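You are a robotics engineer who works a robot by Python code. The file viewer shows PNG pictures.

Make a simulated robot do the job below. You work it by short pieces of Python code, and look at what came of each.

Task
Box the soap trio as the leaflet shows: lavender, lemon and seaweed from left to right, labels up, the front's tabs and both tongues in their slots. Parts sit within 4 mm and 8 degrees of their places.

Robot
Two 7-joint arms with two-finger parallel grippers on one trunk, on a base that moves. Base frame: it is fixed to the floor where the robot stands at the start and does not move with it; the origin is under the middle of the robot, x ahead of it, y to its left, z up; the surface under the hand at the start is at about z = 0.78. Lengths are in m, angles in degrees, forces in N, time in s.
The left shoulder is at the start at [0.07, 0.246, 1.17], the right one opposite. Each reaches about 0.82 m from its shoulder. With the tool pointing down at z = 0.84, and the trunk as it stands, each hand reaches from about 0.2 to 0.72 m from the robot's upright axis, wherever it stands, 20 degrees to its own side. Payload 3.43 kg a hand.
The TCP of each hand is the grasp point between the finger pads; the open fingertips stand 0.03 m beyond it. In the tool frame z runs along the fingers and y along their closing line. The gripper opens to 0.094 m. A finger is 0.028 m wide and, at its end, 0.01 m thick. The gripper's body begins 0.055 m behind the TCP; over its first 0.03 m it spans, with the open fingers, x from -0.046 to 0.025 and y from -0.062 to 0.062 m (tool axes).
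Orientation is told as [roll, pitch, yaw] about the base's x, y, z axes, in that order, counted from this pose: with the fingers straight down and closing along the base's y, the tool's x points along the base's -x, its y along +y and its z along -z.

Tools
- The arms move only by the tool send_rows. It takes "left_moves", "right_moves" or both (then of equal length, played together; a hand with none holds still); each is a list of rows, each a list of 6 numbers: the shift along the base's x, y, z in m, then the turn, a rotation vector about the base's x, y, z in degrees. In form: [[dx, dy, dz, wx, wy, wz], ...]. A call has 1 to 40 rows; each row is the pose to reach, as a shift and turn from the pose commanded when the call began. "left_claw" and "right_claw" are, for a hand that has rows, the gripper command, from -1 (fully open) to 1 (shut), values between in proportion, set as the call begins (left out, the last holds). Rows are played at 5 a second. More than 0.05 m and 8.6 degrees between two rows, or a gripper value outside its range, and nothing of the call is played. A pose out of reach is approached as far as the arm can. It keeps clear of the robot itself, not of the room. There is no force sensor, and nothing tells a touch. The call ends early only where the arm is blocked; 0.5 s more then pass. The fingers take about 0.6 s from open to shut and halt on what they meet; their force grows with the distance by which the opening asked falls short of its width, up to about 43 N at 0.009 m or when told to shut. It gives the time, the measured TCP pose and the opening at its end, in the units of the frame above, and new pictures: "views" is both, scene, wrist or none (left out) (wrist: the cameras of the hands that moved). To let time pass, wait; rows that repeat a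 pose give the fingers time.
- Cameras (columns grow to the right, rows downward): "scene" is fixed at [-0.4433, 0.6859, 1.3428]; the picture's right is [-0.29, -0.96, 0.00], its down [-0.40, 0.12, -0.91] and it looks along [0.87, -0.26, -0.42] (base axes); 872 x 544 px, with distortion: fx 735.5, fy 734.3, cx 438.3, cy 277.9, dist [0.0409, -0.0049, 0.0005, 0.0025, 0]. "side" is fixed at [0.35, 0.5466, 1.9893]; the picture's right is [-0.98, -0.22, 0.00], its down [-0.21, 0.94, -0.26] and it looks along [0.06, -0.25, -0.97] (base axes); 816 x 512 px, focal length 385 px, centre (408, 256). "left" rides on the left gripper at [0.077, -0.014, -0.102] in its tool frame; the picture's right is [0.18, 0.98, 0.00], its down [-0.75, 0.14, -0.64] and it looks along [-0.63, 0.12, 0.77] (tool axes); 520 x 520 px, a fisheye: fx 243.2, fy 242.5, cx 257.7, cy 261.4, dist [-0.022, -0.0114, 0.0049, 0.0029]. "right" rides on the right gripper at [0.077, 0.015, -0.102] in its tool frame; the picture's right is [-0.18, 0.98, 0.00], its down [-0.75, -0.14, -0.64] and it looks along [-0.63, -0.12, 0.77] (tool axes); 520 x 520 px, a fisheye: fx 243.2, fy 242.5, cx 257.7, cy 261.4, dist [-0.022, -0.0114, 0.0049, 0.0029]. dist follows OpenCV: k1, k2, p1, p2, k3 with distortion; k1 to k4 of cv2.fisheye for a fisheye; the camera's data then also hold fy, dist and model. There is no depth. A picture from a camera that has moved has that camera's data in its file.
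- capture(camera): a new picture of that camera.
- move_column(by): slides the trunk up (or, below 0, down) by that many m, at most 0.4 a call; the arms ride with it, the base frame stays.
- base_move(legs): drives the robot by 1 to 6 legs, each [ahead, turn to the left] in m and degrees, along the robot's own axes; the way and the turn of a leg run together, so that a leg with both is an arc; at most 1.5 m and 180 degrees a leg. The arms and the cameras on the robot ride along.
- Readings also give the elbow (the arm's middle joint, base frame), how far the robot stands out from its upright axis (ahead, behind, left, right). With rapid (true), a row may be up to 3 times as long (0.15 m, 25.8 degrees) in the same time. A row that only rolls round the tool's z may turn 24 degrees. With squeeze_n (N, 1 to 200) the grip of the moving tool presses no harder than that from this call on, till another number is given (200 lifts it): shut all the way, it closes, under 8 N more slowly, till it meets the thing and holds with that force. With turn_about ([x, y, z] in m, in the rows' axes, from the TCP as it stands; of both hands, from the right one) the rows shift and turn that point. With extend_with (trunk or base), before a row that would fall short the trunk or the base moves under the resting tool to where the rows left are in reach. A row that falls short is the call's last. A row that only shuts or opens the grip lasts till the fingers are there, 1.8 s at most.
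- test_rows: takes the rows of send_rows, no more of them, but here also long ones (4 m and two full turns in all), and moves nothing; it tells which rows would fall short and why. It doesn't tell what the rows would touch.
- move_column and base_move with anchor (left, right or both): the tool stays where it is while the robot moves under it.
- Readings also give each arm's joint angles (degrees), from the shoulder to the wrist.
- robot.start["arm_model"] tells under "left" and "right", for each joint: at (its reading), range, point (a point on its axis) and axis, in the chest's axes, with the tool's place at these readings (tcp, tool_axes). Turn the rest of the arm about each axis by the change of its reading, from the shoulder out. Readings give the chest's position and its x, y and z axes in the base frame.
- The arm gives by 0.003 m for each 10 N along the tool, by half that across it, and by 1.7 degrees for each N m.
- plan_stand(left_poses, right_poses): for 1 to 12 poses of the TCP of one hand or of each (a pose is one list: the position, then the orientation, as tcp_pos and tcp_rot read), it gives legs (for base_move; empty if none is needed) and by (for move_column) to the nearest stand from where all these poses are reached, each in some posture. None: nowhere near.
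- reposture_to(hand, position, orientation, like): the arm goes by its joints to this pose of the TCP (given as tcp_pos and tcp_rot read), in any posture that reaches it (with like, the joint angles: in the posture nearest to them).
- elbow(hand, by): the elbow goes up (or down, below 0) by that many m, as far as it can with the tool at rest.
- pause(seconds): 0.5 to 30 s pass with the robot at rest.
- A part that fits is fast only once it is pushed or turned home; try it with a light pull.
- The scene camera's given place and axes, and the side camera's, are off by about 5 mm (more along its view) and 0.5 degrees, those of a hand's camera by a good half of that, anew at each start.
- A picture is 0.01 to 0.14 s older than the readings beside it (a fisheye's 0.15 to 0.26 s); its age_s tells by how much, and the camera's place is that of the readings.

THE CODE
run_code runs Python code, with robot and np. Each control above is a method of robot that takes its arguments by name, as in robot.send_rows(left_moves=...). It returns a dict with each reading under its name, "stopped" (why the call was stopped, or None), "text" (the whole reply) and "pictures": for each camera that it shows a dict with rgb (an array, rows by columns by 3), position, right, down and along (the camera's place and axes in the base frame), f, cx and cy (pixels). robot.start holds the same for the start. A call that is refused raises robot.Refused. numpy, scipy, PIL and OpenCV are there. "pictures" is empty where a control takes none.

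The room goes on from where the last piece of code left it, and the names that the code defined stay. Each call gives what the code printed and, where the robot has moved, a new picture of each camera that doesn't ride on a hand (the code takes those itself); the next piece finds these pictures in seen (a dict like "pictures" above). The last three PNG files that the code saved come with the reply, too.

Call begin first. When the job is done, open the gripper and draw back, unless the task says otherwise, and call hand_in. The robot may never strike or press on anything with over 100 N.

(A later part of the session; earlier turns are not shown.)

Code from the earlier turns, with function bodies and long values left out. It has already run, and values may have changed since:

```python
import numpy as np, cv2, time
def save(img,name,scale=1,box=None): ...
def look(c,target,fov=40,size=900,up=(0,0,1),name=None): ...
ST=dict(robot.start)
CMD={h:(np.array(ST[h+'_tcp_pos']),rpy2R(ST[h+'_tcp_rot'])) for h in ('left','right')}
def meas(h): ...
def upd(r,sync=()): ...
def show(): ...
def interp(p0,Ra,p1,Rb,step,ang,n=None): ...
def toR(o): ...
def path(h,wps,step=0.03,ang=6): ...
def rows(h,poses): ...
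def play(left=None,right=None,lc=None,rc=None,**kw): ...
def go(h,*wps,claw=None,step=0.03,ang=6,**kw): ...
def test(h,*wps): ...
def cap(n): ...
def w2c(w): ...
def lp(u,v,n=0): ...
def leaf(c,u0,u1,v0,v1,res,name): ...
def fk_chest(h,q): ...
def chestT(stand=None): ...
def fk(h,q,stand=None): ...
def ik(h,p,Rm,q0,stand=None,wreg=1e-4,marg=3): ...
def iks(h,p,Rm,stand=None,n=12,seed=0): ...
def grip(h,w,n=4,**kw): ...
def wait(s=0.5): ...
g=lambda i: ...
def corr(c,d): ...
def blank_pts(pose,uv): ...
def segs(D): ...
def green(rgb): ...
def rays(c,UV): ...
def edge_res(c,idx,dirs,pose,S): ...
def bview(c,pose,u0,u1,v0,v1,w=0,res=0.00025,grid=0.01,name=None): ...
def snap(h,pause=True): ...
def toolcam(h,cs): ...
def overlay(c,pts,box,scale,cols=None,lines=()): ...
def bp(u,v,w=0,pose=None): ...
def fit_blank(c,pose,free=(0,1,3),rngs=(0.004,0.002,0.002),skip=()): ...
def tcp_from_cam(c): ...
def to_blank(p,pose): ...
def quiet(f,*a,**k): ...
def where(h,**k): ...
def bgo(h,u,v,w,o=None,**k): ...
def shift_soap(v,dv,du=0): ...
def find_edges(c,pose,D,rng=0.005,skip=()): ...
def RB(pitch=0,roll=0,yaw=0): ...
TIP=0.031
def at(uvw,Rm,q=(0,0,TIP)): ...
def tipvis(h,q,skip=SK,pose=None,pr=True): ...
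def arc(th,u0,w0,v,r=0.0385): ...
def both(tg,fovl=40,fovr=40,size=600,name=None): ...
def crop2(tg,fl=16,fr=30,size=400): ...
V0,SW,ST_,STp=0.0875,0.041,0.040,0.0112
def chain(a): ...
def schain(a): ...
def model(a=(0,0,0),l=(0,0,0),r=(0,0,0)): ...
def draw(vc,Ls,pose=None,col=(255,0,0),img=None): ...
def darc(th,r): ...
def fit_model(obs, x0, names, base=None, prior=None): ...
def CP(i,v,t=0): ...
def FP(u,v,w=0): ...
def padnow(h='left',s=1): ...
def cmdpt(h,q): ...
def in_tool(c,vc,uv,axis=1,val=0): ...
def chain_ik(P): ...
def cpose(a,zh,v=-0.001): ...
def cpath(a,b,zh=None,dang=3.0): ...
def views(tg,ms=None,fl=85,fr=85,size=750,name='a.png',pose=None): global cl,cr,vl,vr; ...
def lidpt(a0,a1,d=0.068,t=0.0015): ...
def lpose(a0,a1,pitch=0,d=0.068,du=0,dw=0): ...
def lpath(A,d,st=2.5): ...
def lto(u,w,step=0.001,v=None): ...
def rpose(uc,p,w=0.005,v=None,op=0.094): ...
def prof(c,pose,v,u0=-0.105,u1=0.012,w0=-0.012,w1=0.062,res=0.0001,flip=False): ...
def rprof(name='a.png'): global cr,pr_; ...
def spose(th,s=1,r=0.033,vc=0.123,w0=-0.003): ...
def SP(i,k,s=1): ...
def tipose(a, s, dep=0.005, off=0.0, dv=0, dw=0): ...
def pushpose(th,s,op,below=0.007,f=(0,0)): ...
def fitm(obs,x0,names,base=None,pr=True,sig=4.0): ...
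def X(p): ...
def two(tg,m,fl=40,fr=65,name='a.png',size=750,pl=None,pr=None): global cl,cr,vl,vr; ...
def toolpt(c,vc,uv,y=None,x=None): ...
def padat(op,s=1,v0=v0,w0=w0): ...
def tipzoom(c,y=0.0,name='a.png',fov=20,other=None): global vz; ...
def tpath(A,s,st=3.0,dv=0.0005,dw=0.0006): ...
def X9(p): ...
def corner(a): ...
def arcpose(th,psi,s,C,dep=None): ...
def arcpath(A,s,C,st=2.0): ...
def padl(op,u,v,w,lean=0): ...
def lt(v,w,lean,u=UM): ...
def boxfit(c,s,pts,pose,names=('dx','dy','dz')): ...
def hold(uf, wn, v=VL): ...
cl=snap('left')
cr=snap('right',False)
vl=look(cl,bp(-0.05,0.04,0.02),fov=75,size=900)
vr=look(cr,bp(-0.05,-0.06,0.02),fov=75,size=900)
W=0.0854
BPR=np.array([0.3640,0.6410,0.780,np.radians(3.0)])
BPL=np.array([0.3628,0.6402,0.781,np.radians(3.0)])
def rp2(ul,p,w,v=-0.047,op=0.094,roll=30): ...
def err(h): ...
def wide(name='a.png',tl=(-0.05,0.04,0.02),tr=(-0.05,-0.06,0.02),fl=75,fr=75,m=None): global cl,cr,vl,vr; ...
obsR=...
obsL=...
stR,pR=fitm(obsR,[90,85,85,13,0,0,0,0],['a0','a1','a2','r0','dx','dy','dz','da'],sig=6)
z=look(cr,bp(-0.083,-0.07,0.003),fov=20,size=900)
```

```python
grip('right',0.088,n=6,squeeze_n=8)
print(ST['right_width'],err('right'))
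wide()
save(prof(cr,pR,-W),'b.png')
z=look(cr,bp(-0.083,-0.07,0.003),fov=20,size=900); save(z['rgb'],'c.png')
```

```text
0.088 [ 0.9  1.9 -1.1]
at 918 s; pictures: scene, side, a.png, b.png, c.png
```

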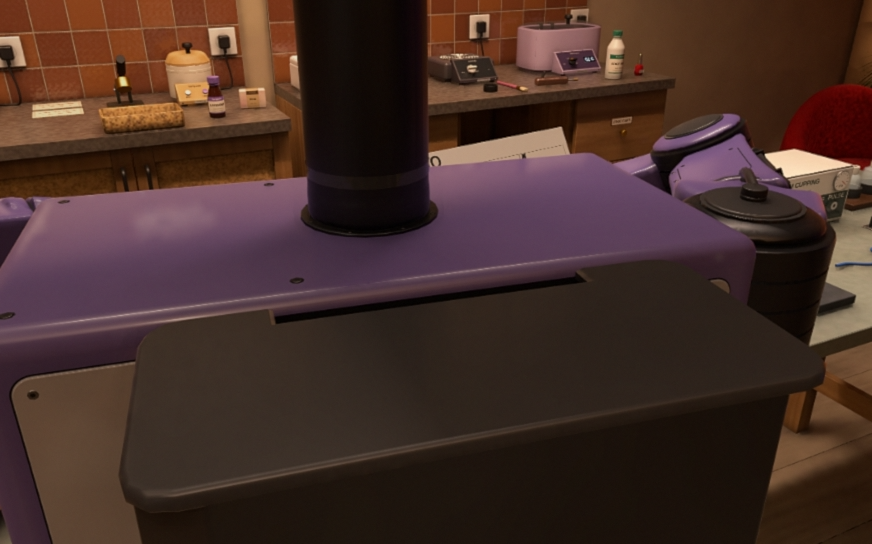

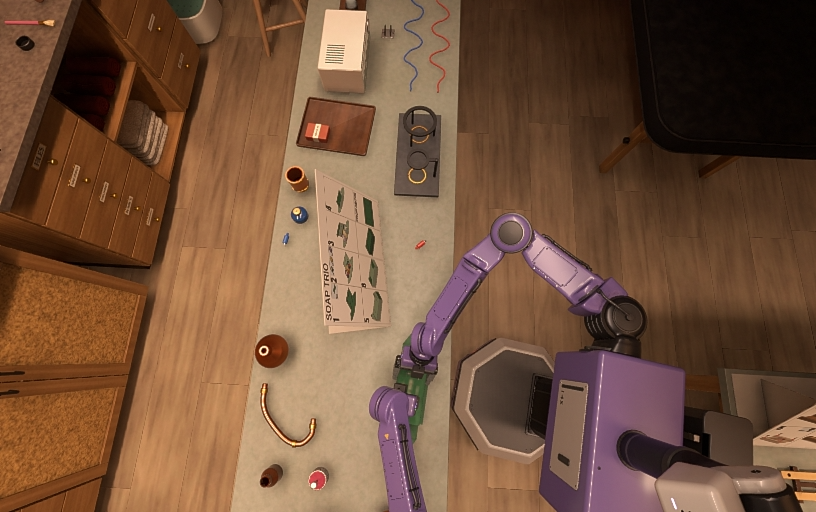

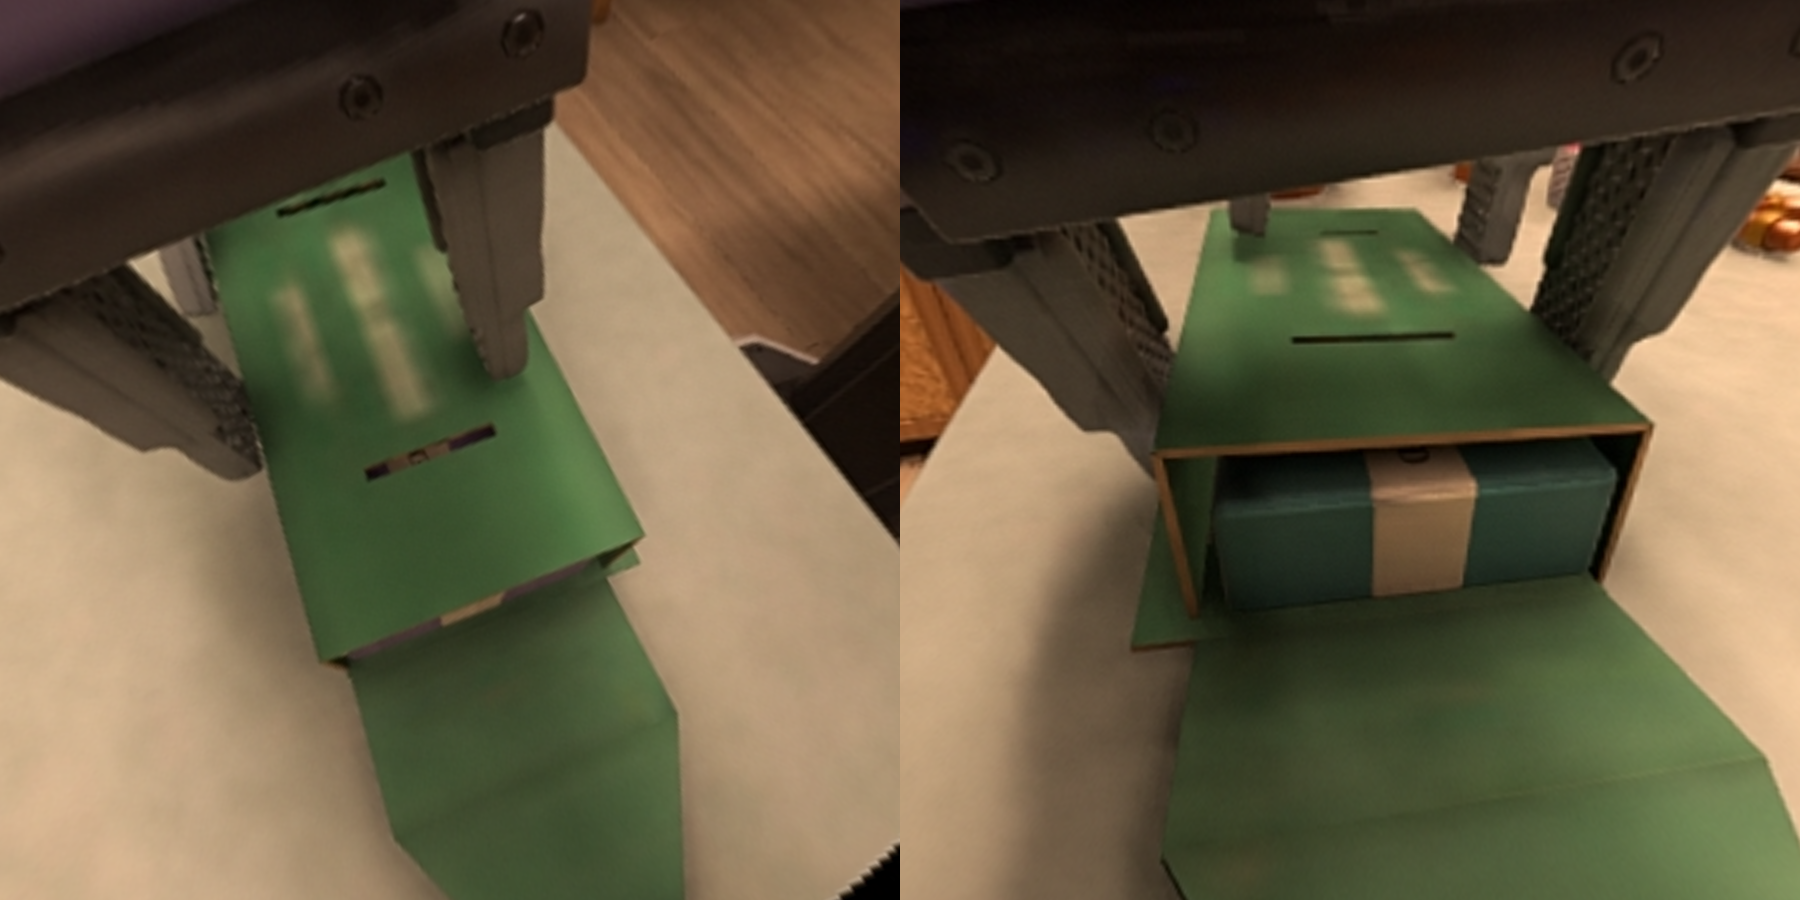

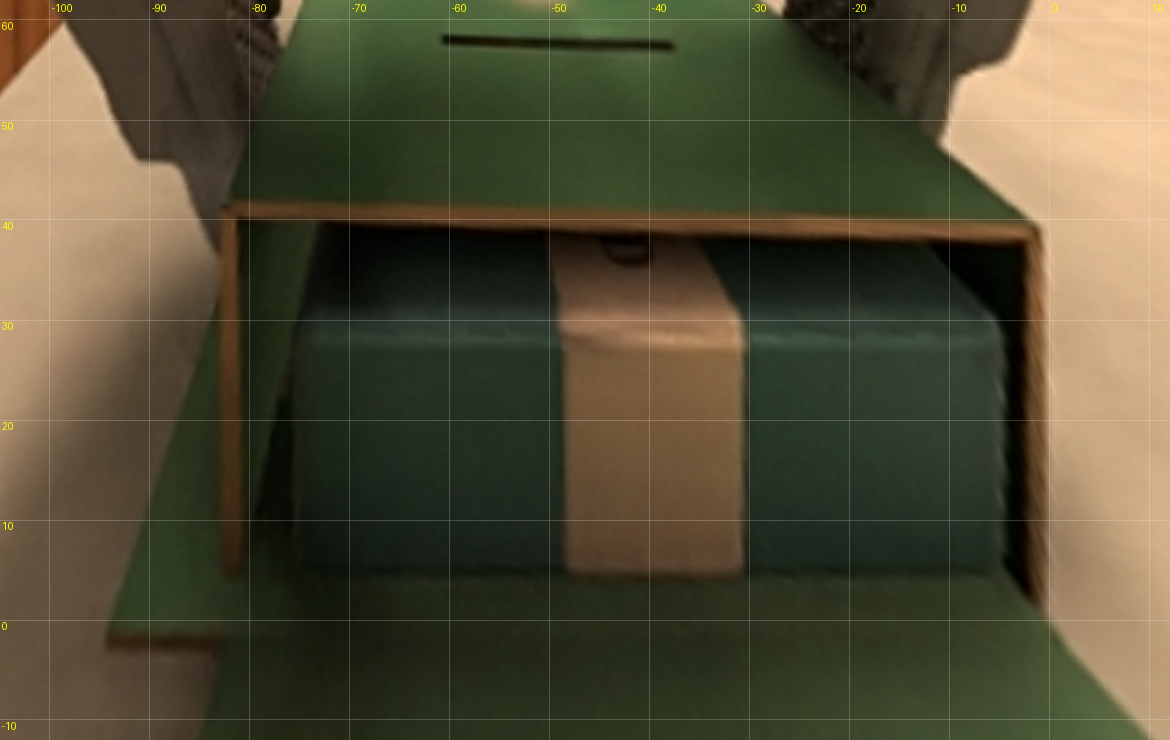

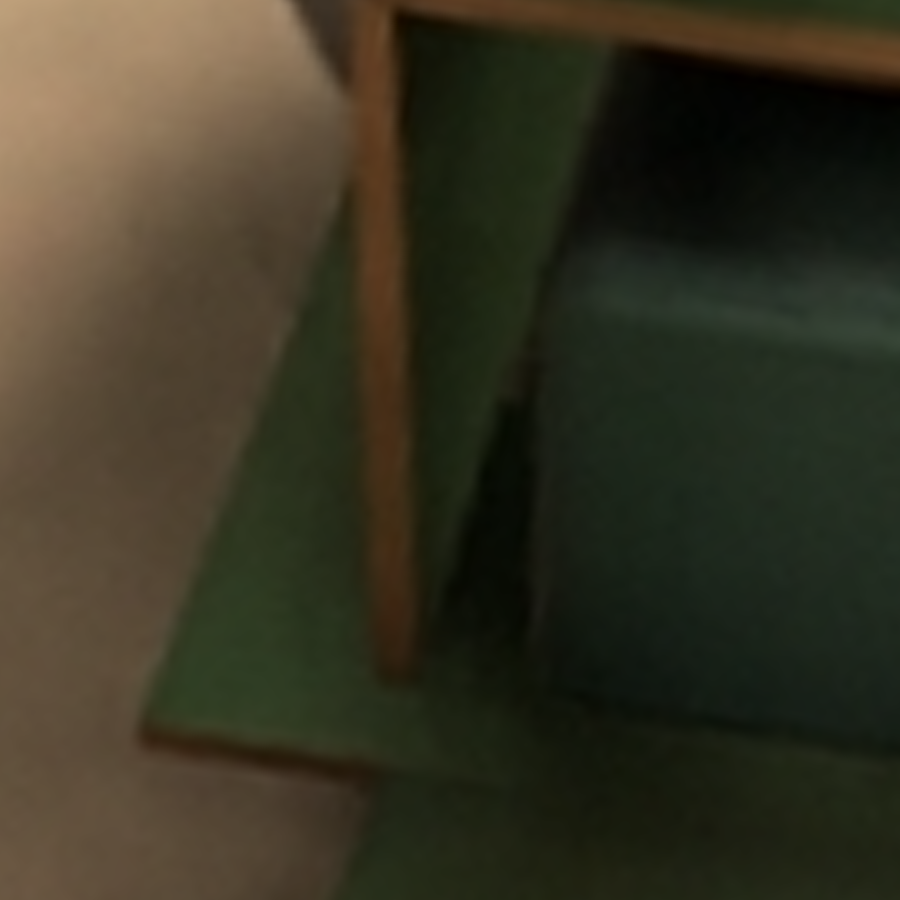

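```python
BP=BPL
print('left near',np.round(cmdpt('left',(0,0.031,TIP))*1000,1),np.round(cmdpt('left',(0,-0.031,TIP))*1000,1))
def lmove(h,du=0,dv=0,dw=0,step=0.002):
    p,Rm=CMD[h]; d=bp(du,dv,dw)-bp(0,0,0); return go(h,(p+d,Rm),step=step)
for d in (-0.005,-0.003,-0.003,-0.002):
    lmove('left',dw=d,step=0.0015); print(np.round(cmdpt('left',(0,-0.031,TIP))*1000,1),err('left'))
BP=BPR
wide()
save(prof(cr,pR,-W),'b.png')
z=look(cr,bp(-0.083,-0.07,0.003),fov=20,size=900); save(z['rgb'],'c.png')
```

```text
left near [ 0.5 21.7 36.3] [-60.7  22.7  46. ]
[-60.7  22.7  41. ] [-1.   1.1  4.8]
[-60.7  22.7  38. ] [-0.7  1.2  7.5]
[-60.7  22.7  35. ] [-0.7  0.8 11.2]
[-60.7  22.7  33. ] [-0.7  0.7 13. ]
at 922 s; pictures: scene, side, a.png, b.png, c.png
```

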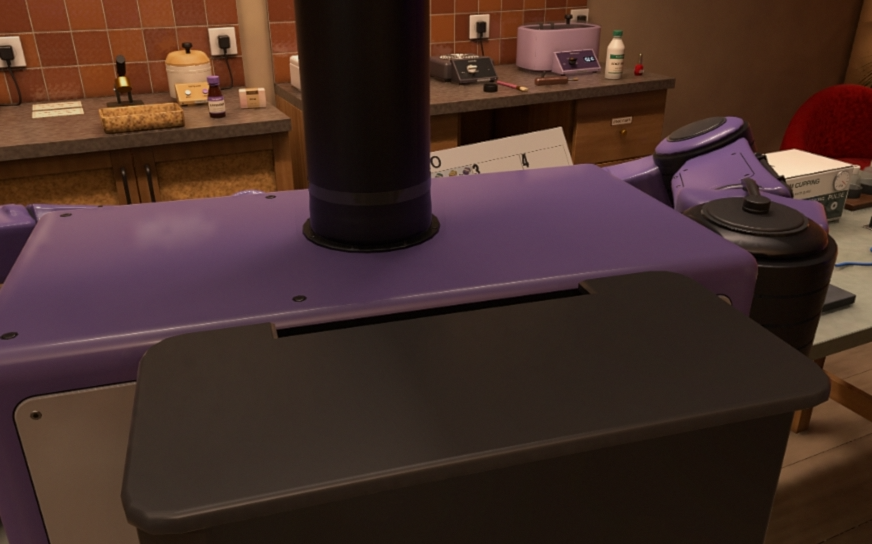

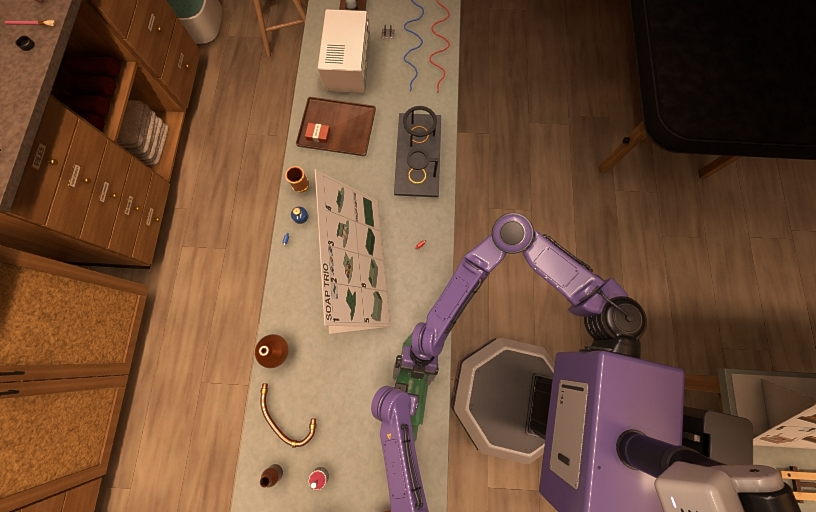

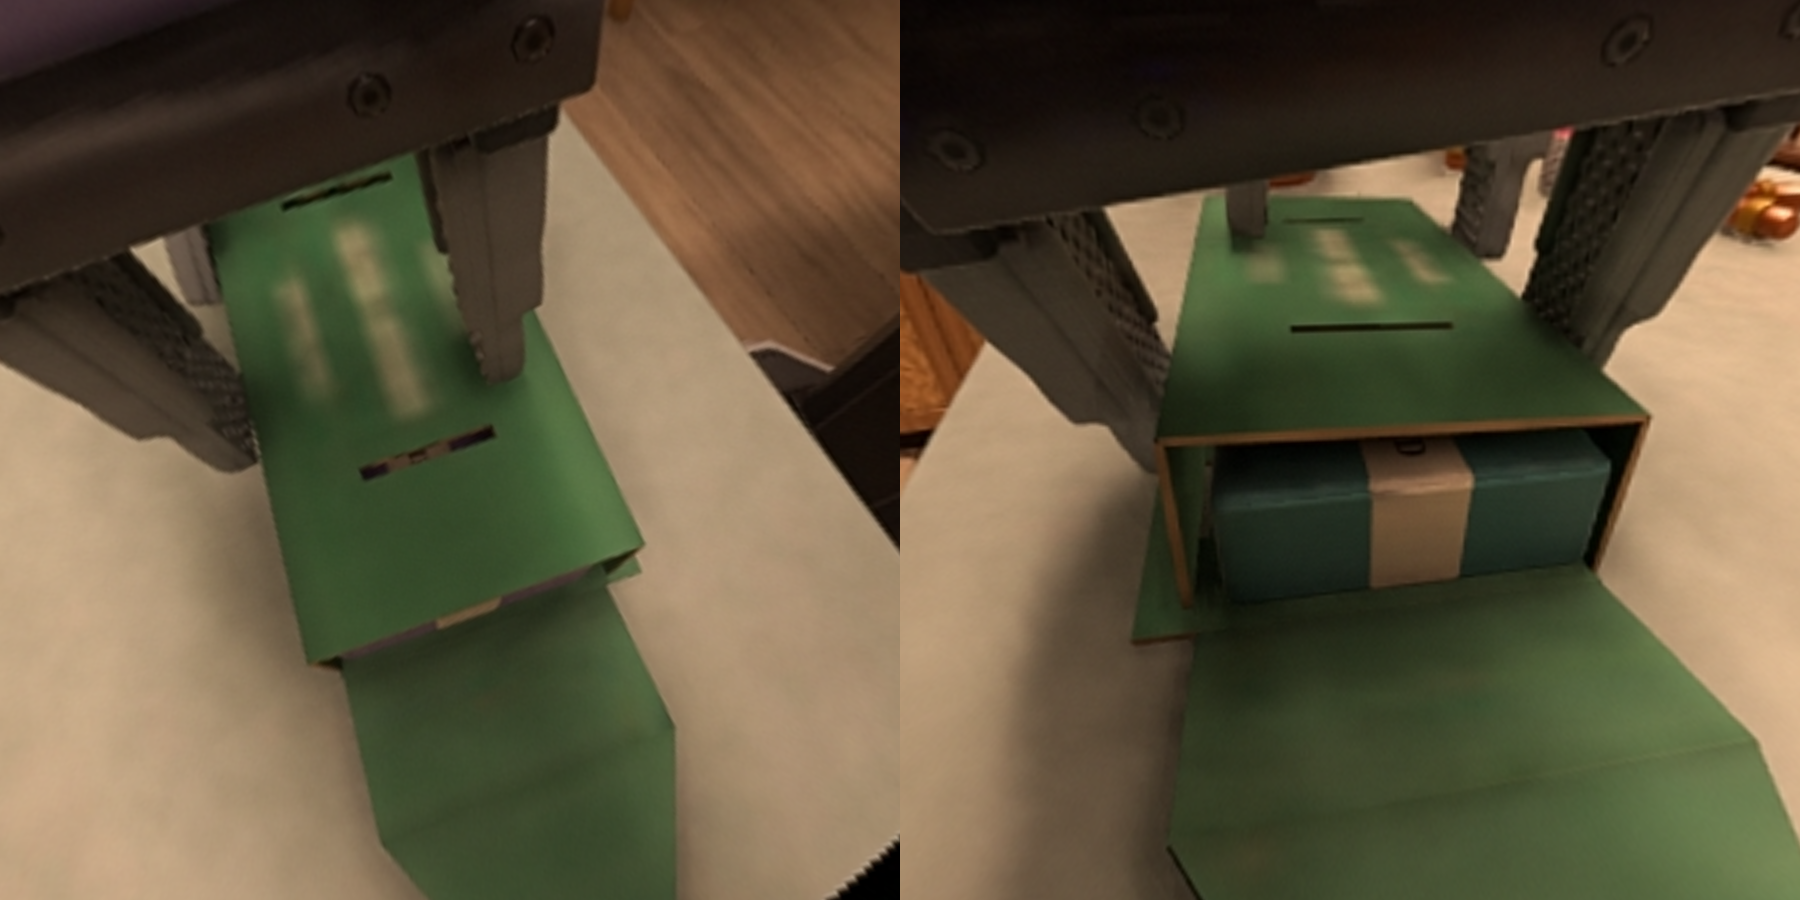

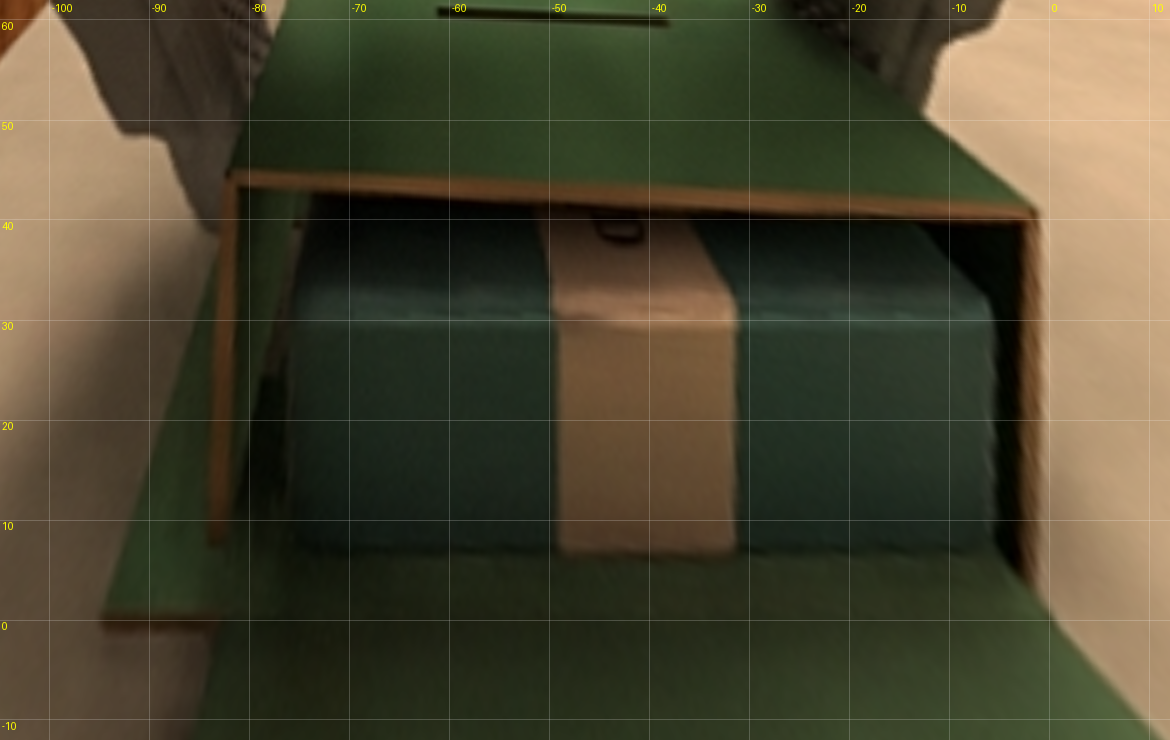

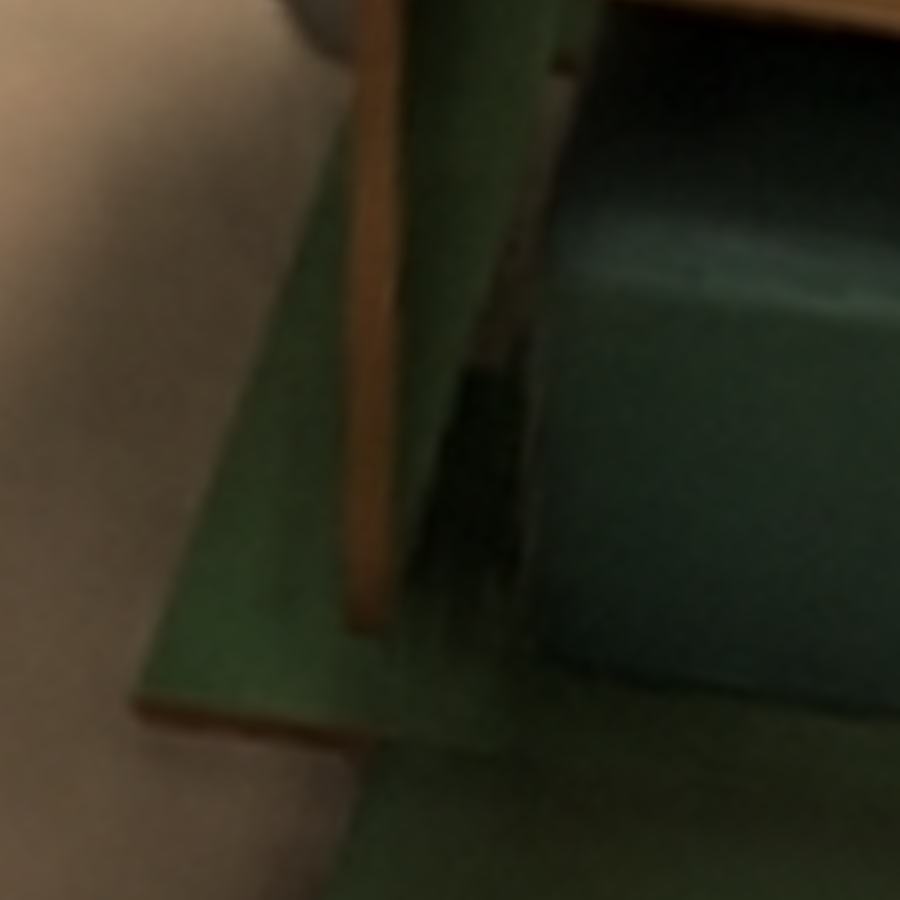

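```python
BP=BPL
lmove('left',dw=0.016,step=0.004); print(np.round(cmdpt('left',(0,-0.031,TIP))*1000,1),err('left'),err('right'))
BP=BPR
wide()
save(prof(cr,pR,-W),'b.png')
z=look(cr,bp(0,0.02,0.04),fov=20,size=900); z2=look(cl,bp(0,0.03,0.04),fov=30,size=900); save(np.hstack([z['rgb'],z2['rgb']]),'c.png')
show()
```

```text
[-60.7  22.7  49. ] [-1.7  2.1  0.6] [ 0.9  0.4 -1.1]
left [0.3351 0.6631 0.8565] [-9.1, -0.2, -88.4] w 0.0623 j [87.5, 22.8, 79.5, 87.5, -53.2, -98.5, 5.6] elb [0.2002, 0.9497, 1.113] err mm [-1.4  2.1  0.7]
right [0.3232 0.5883 0.826 ] [-8.0, -29.7, 96.9] w 0.0878 j [91.9, 36.9, 64.9, 105.2, -73.7, -42.9, -21.3] elb [0.1699, 0.2201, 1.124] err mm [ 0.9  0.4 -1.1]
t 923.4 base [-0.1471, 0.6193, -0.2] chest [-0.1467, 0.6176, 1.1307] stopped None
at 923 s; pictures: scene, side, a.png, b.png, c.png
```

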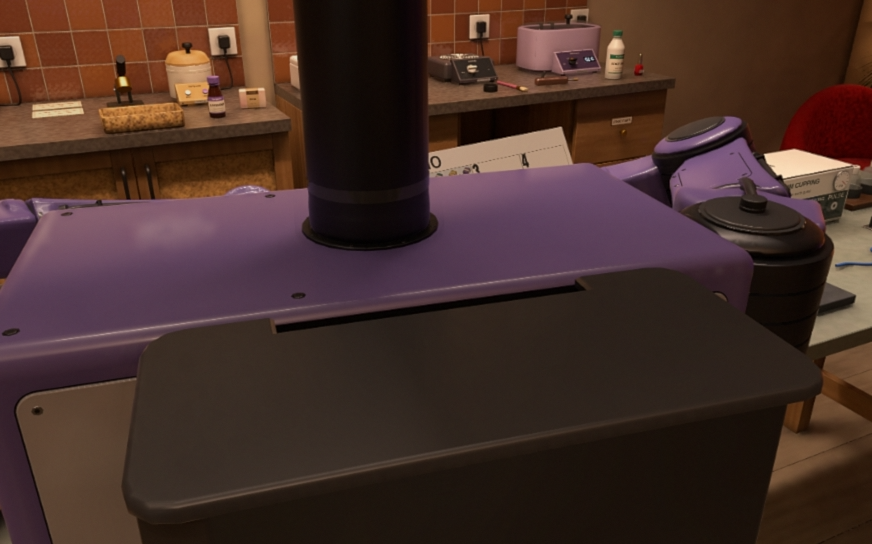

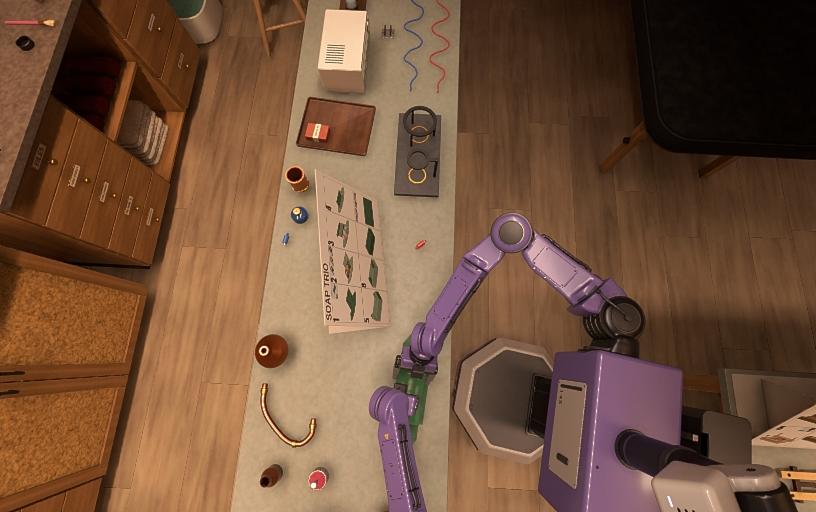

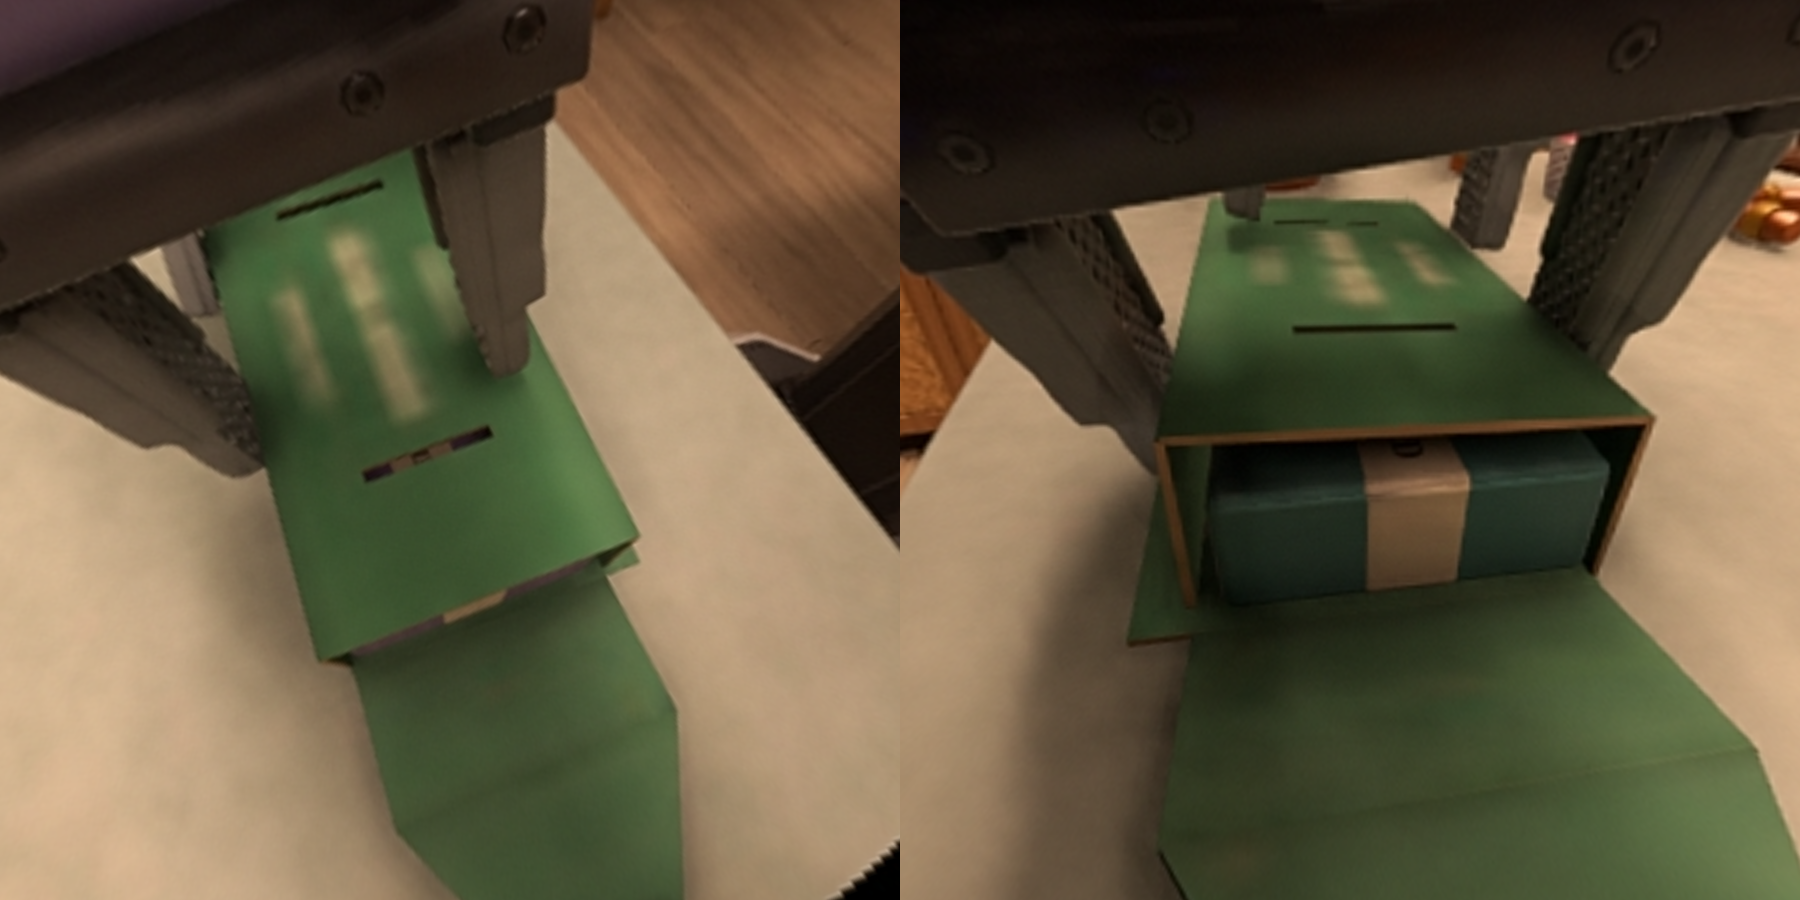

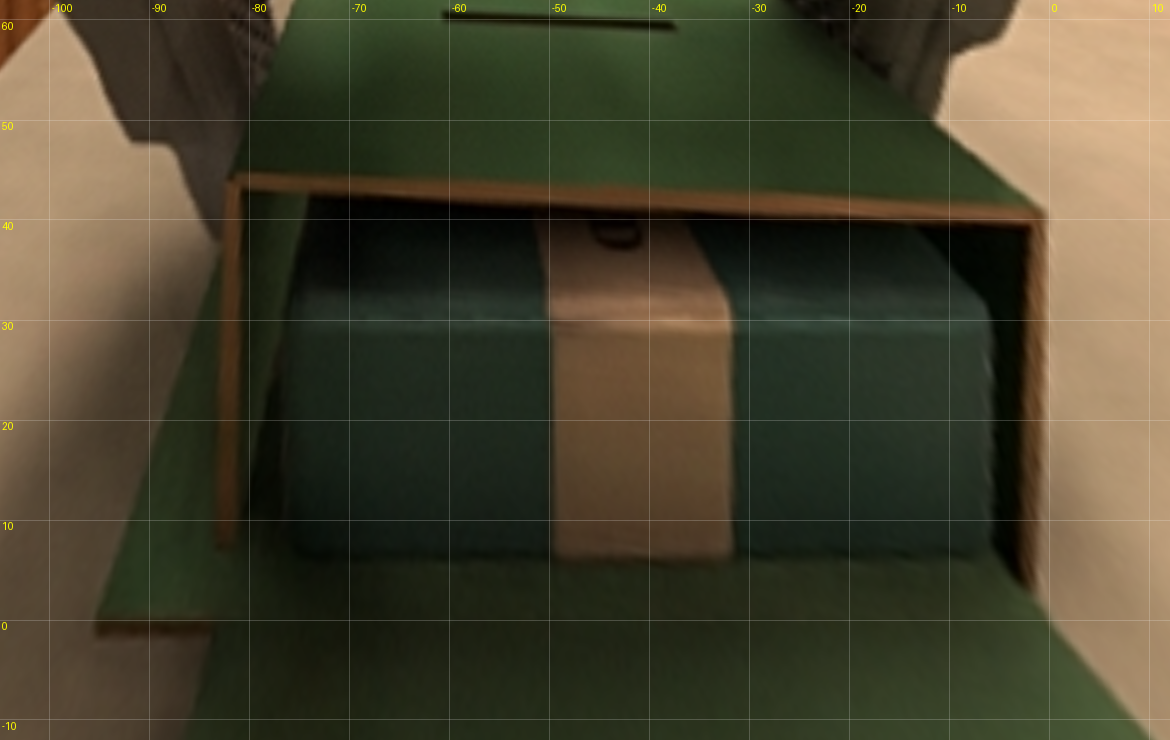

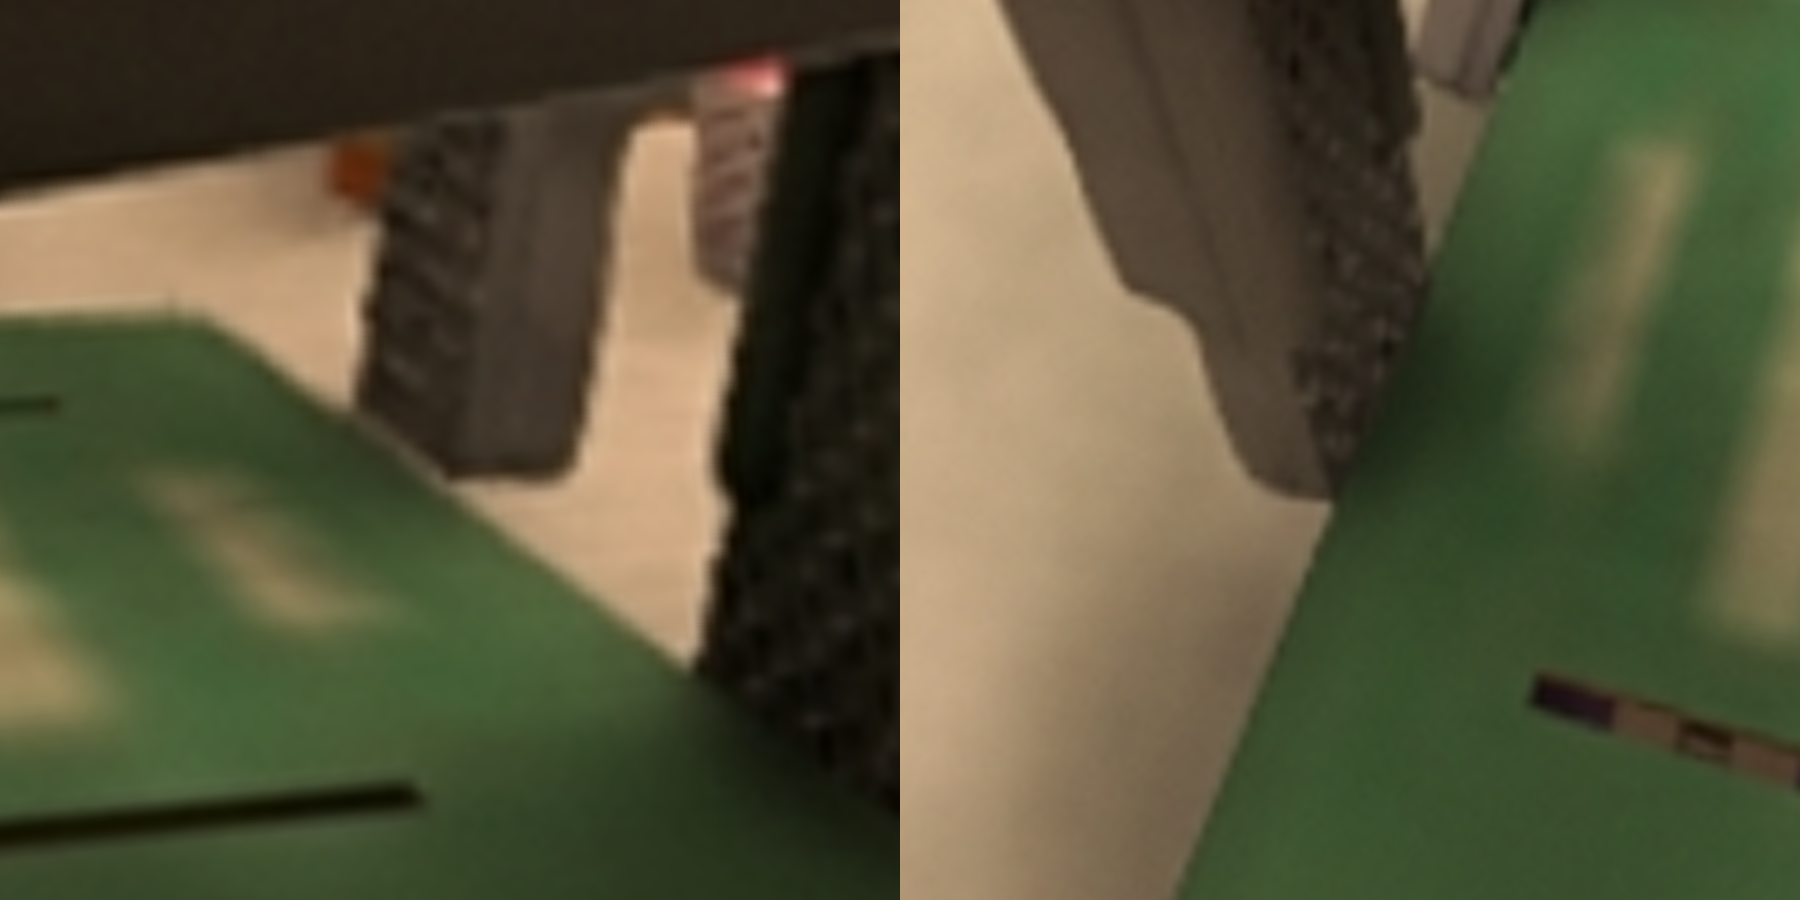

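```python
BP=BPL
def lp(u,w,v=0.025,pitch=-6,op=0.04,roll=0): return at((u,v,w),RB(pitch,roll,-90),(0,-op/2,TIP))
lmove('left',dw=0.008,step=0.004)
go('left',lp(-0.066,0.056),claw=w2c(0.04),step=0.004,ang=2.5)
print(err('left'),ST['left_width'])
def press(h,total,step=0.0015,maxerr=0.004,q=(0,0,TIP),dirn=(0,0,-1)):
    d=np.array(dirn,float); d/=np.linalg.norm(d); dwv=bp(*d)-bp(0,0,0)
    done=0
    while done<total-1e-6:
        s=min(step,total-done); lmove(h,*(d*s),step=0.0015); done+=s
        e=(meas(h)[0]-CMD[h][0]); pm=to_blank(meas(h)[0]+meas(h)[1]@np.array(q),BP)
        print('cmd',np.round(cmdpt(h,q)*1000,1),'meas',np.round(pm*1000,1))
        if -e@dwv>maxerr: print('contact'); return True
    return False
press('left',0.014,step=0.0035,q=(0,-0.02,TIP))
BP=BPR
wide()
save(prof(cr,pR,-W),'b.png')
z=look(cr,bp(-0.083,-0.07,0.003),fov=20,size=900); save(z['rgb'],'c.png')
```

```text
[0.4 1.8 1.7] 0.0407
cmd [-66.   25.   52.5] meas [-66.8  25.9  53.7]
cmd [-66.  25.  49.] meas [-66.8  26.4  50.1]
cmd [-66.   25.   45.5] meas [-66.1  27.3  45.4]
cmd [-66.  25.  42.] meas [-67.9  25.7  44.2]
at 931 s; pictures: scene, side, a.png, b.png, c.png
```

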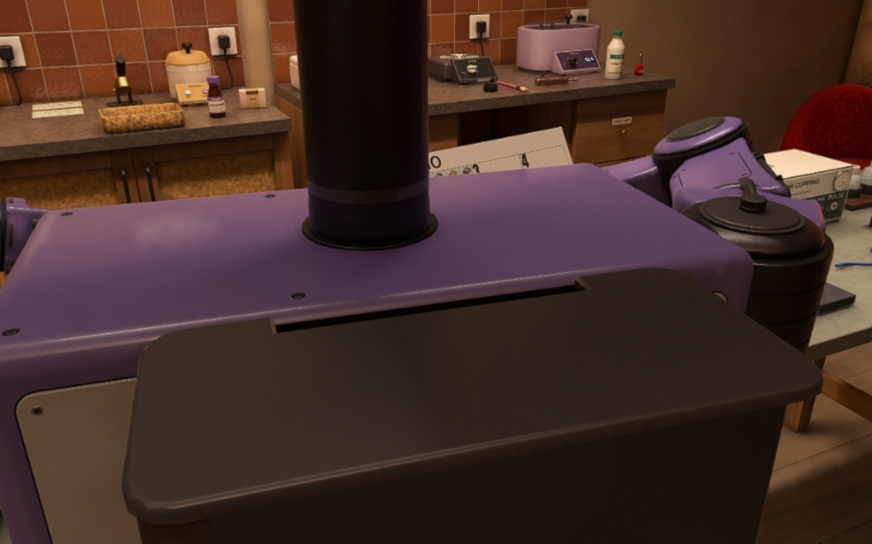

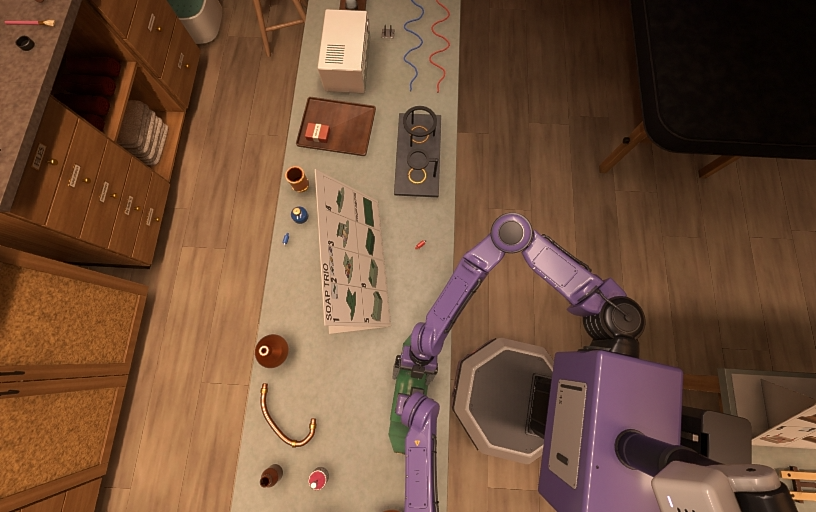

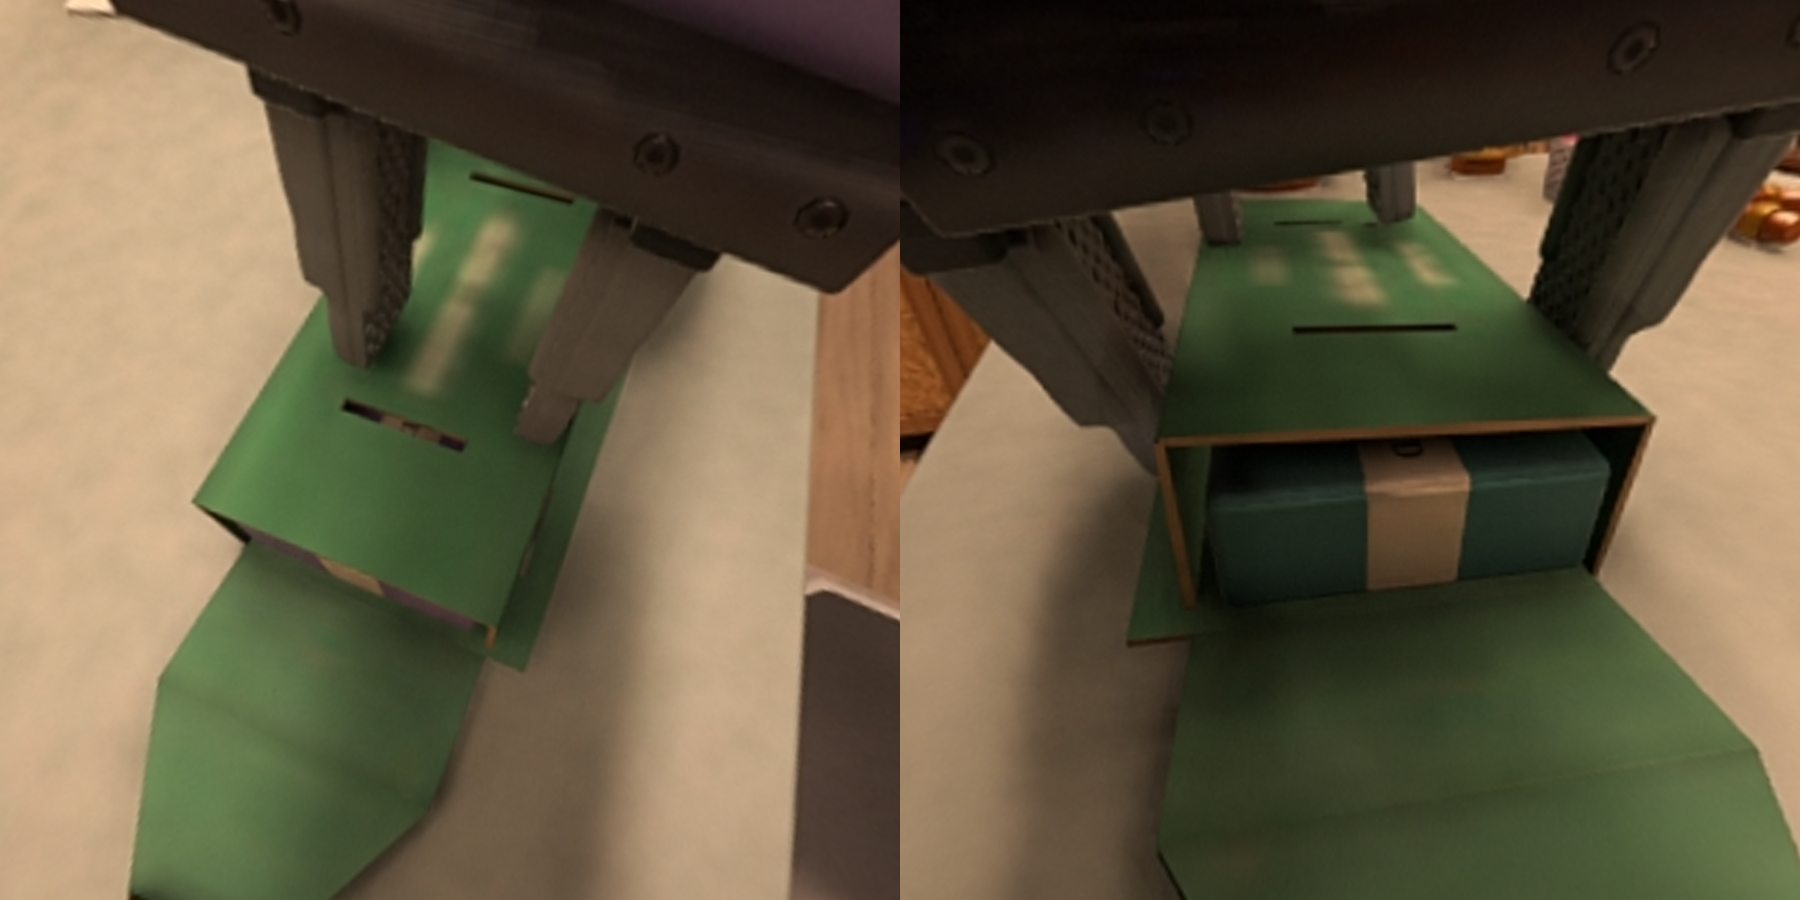

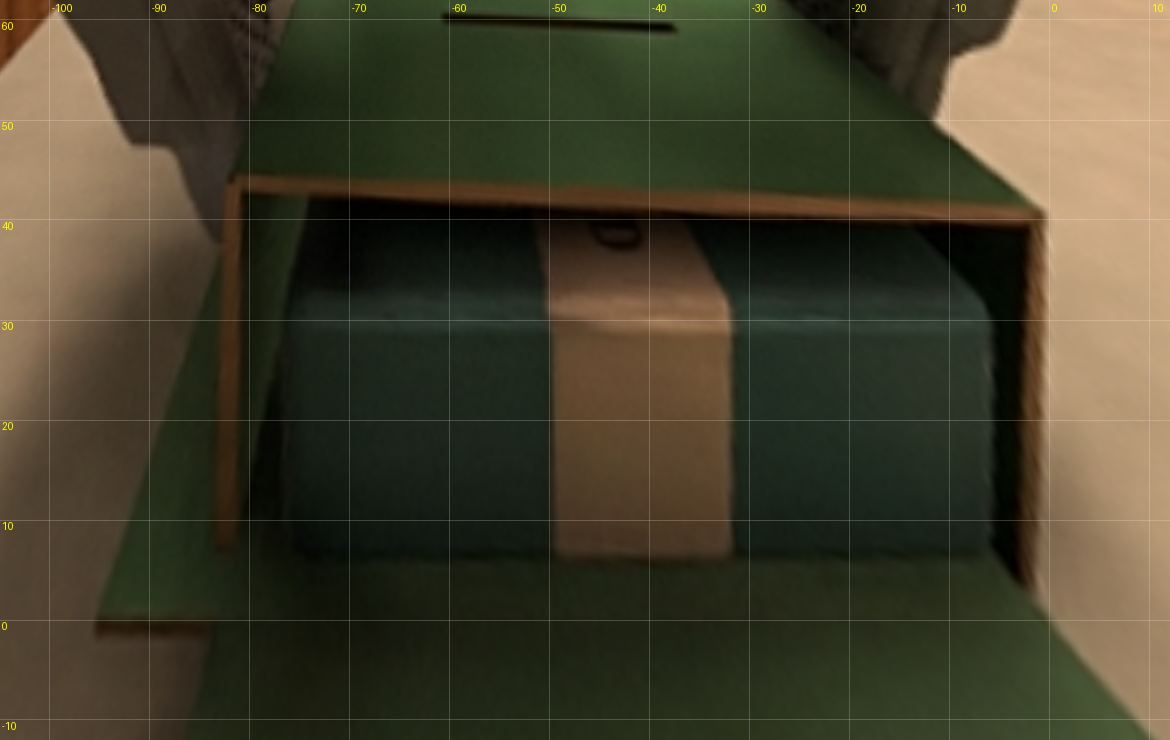

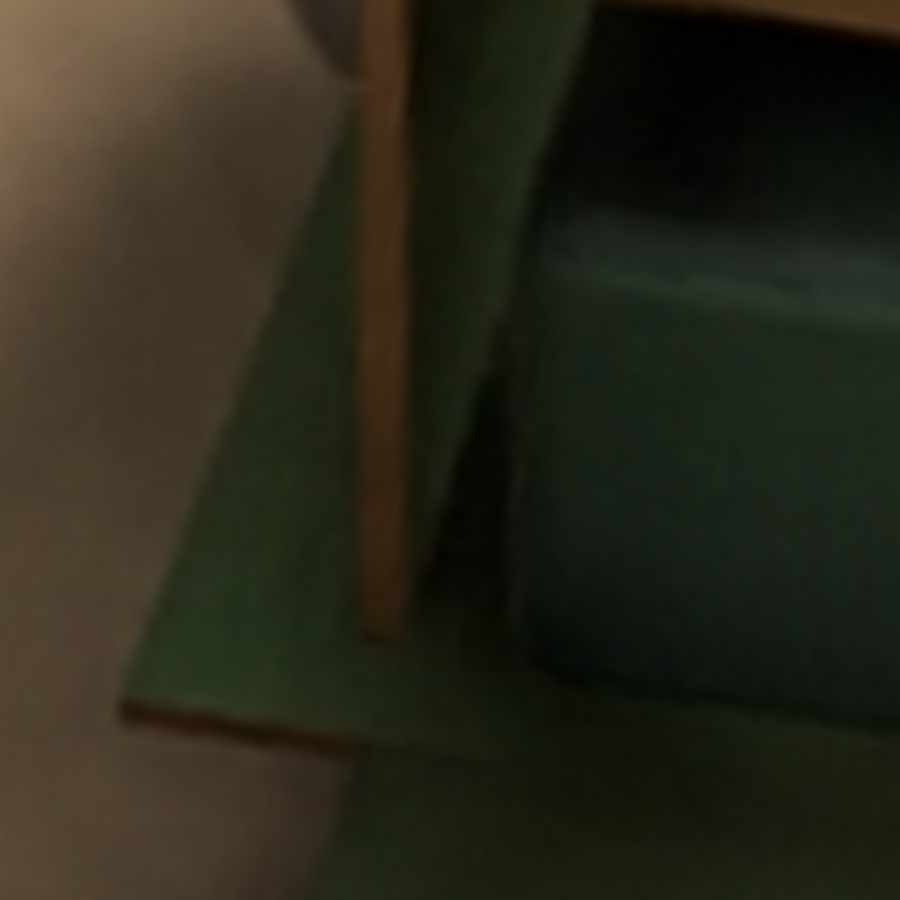

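```python
BP=BPL
press('left',0.003,step=0.0015,q=(0,-0.02,TIP))
BP=BPR
def tabs(name='c.png'):
    z=look(cr,bp(-0.083,-0.07,0.003),fov=20,size=900); z2=look(cl,bp(-0.083,0.06,0.003),fov=22,size=900); save(np.hstack([z2['rgb'],z['rgb']]),name)
wide()
save(prof(cr,pR,-W),'b.png'); tabs()
```

```text
cmd [-66.   25.   40.5] meas [-67.4  27.7  41.9]
cmd [-66.  25.  39.] meas [-67.2  26.3  40.8]
at 932 s; pictures: scene, side, a.png, b.png, c.png
```

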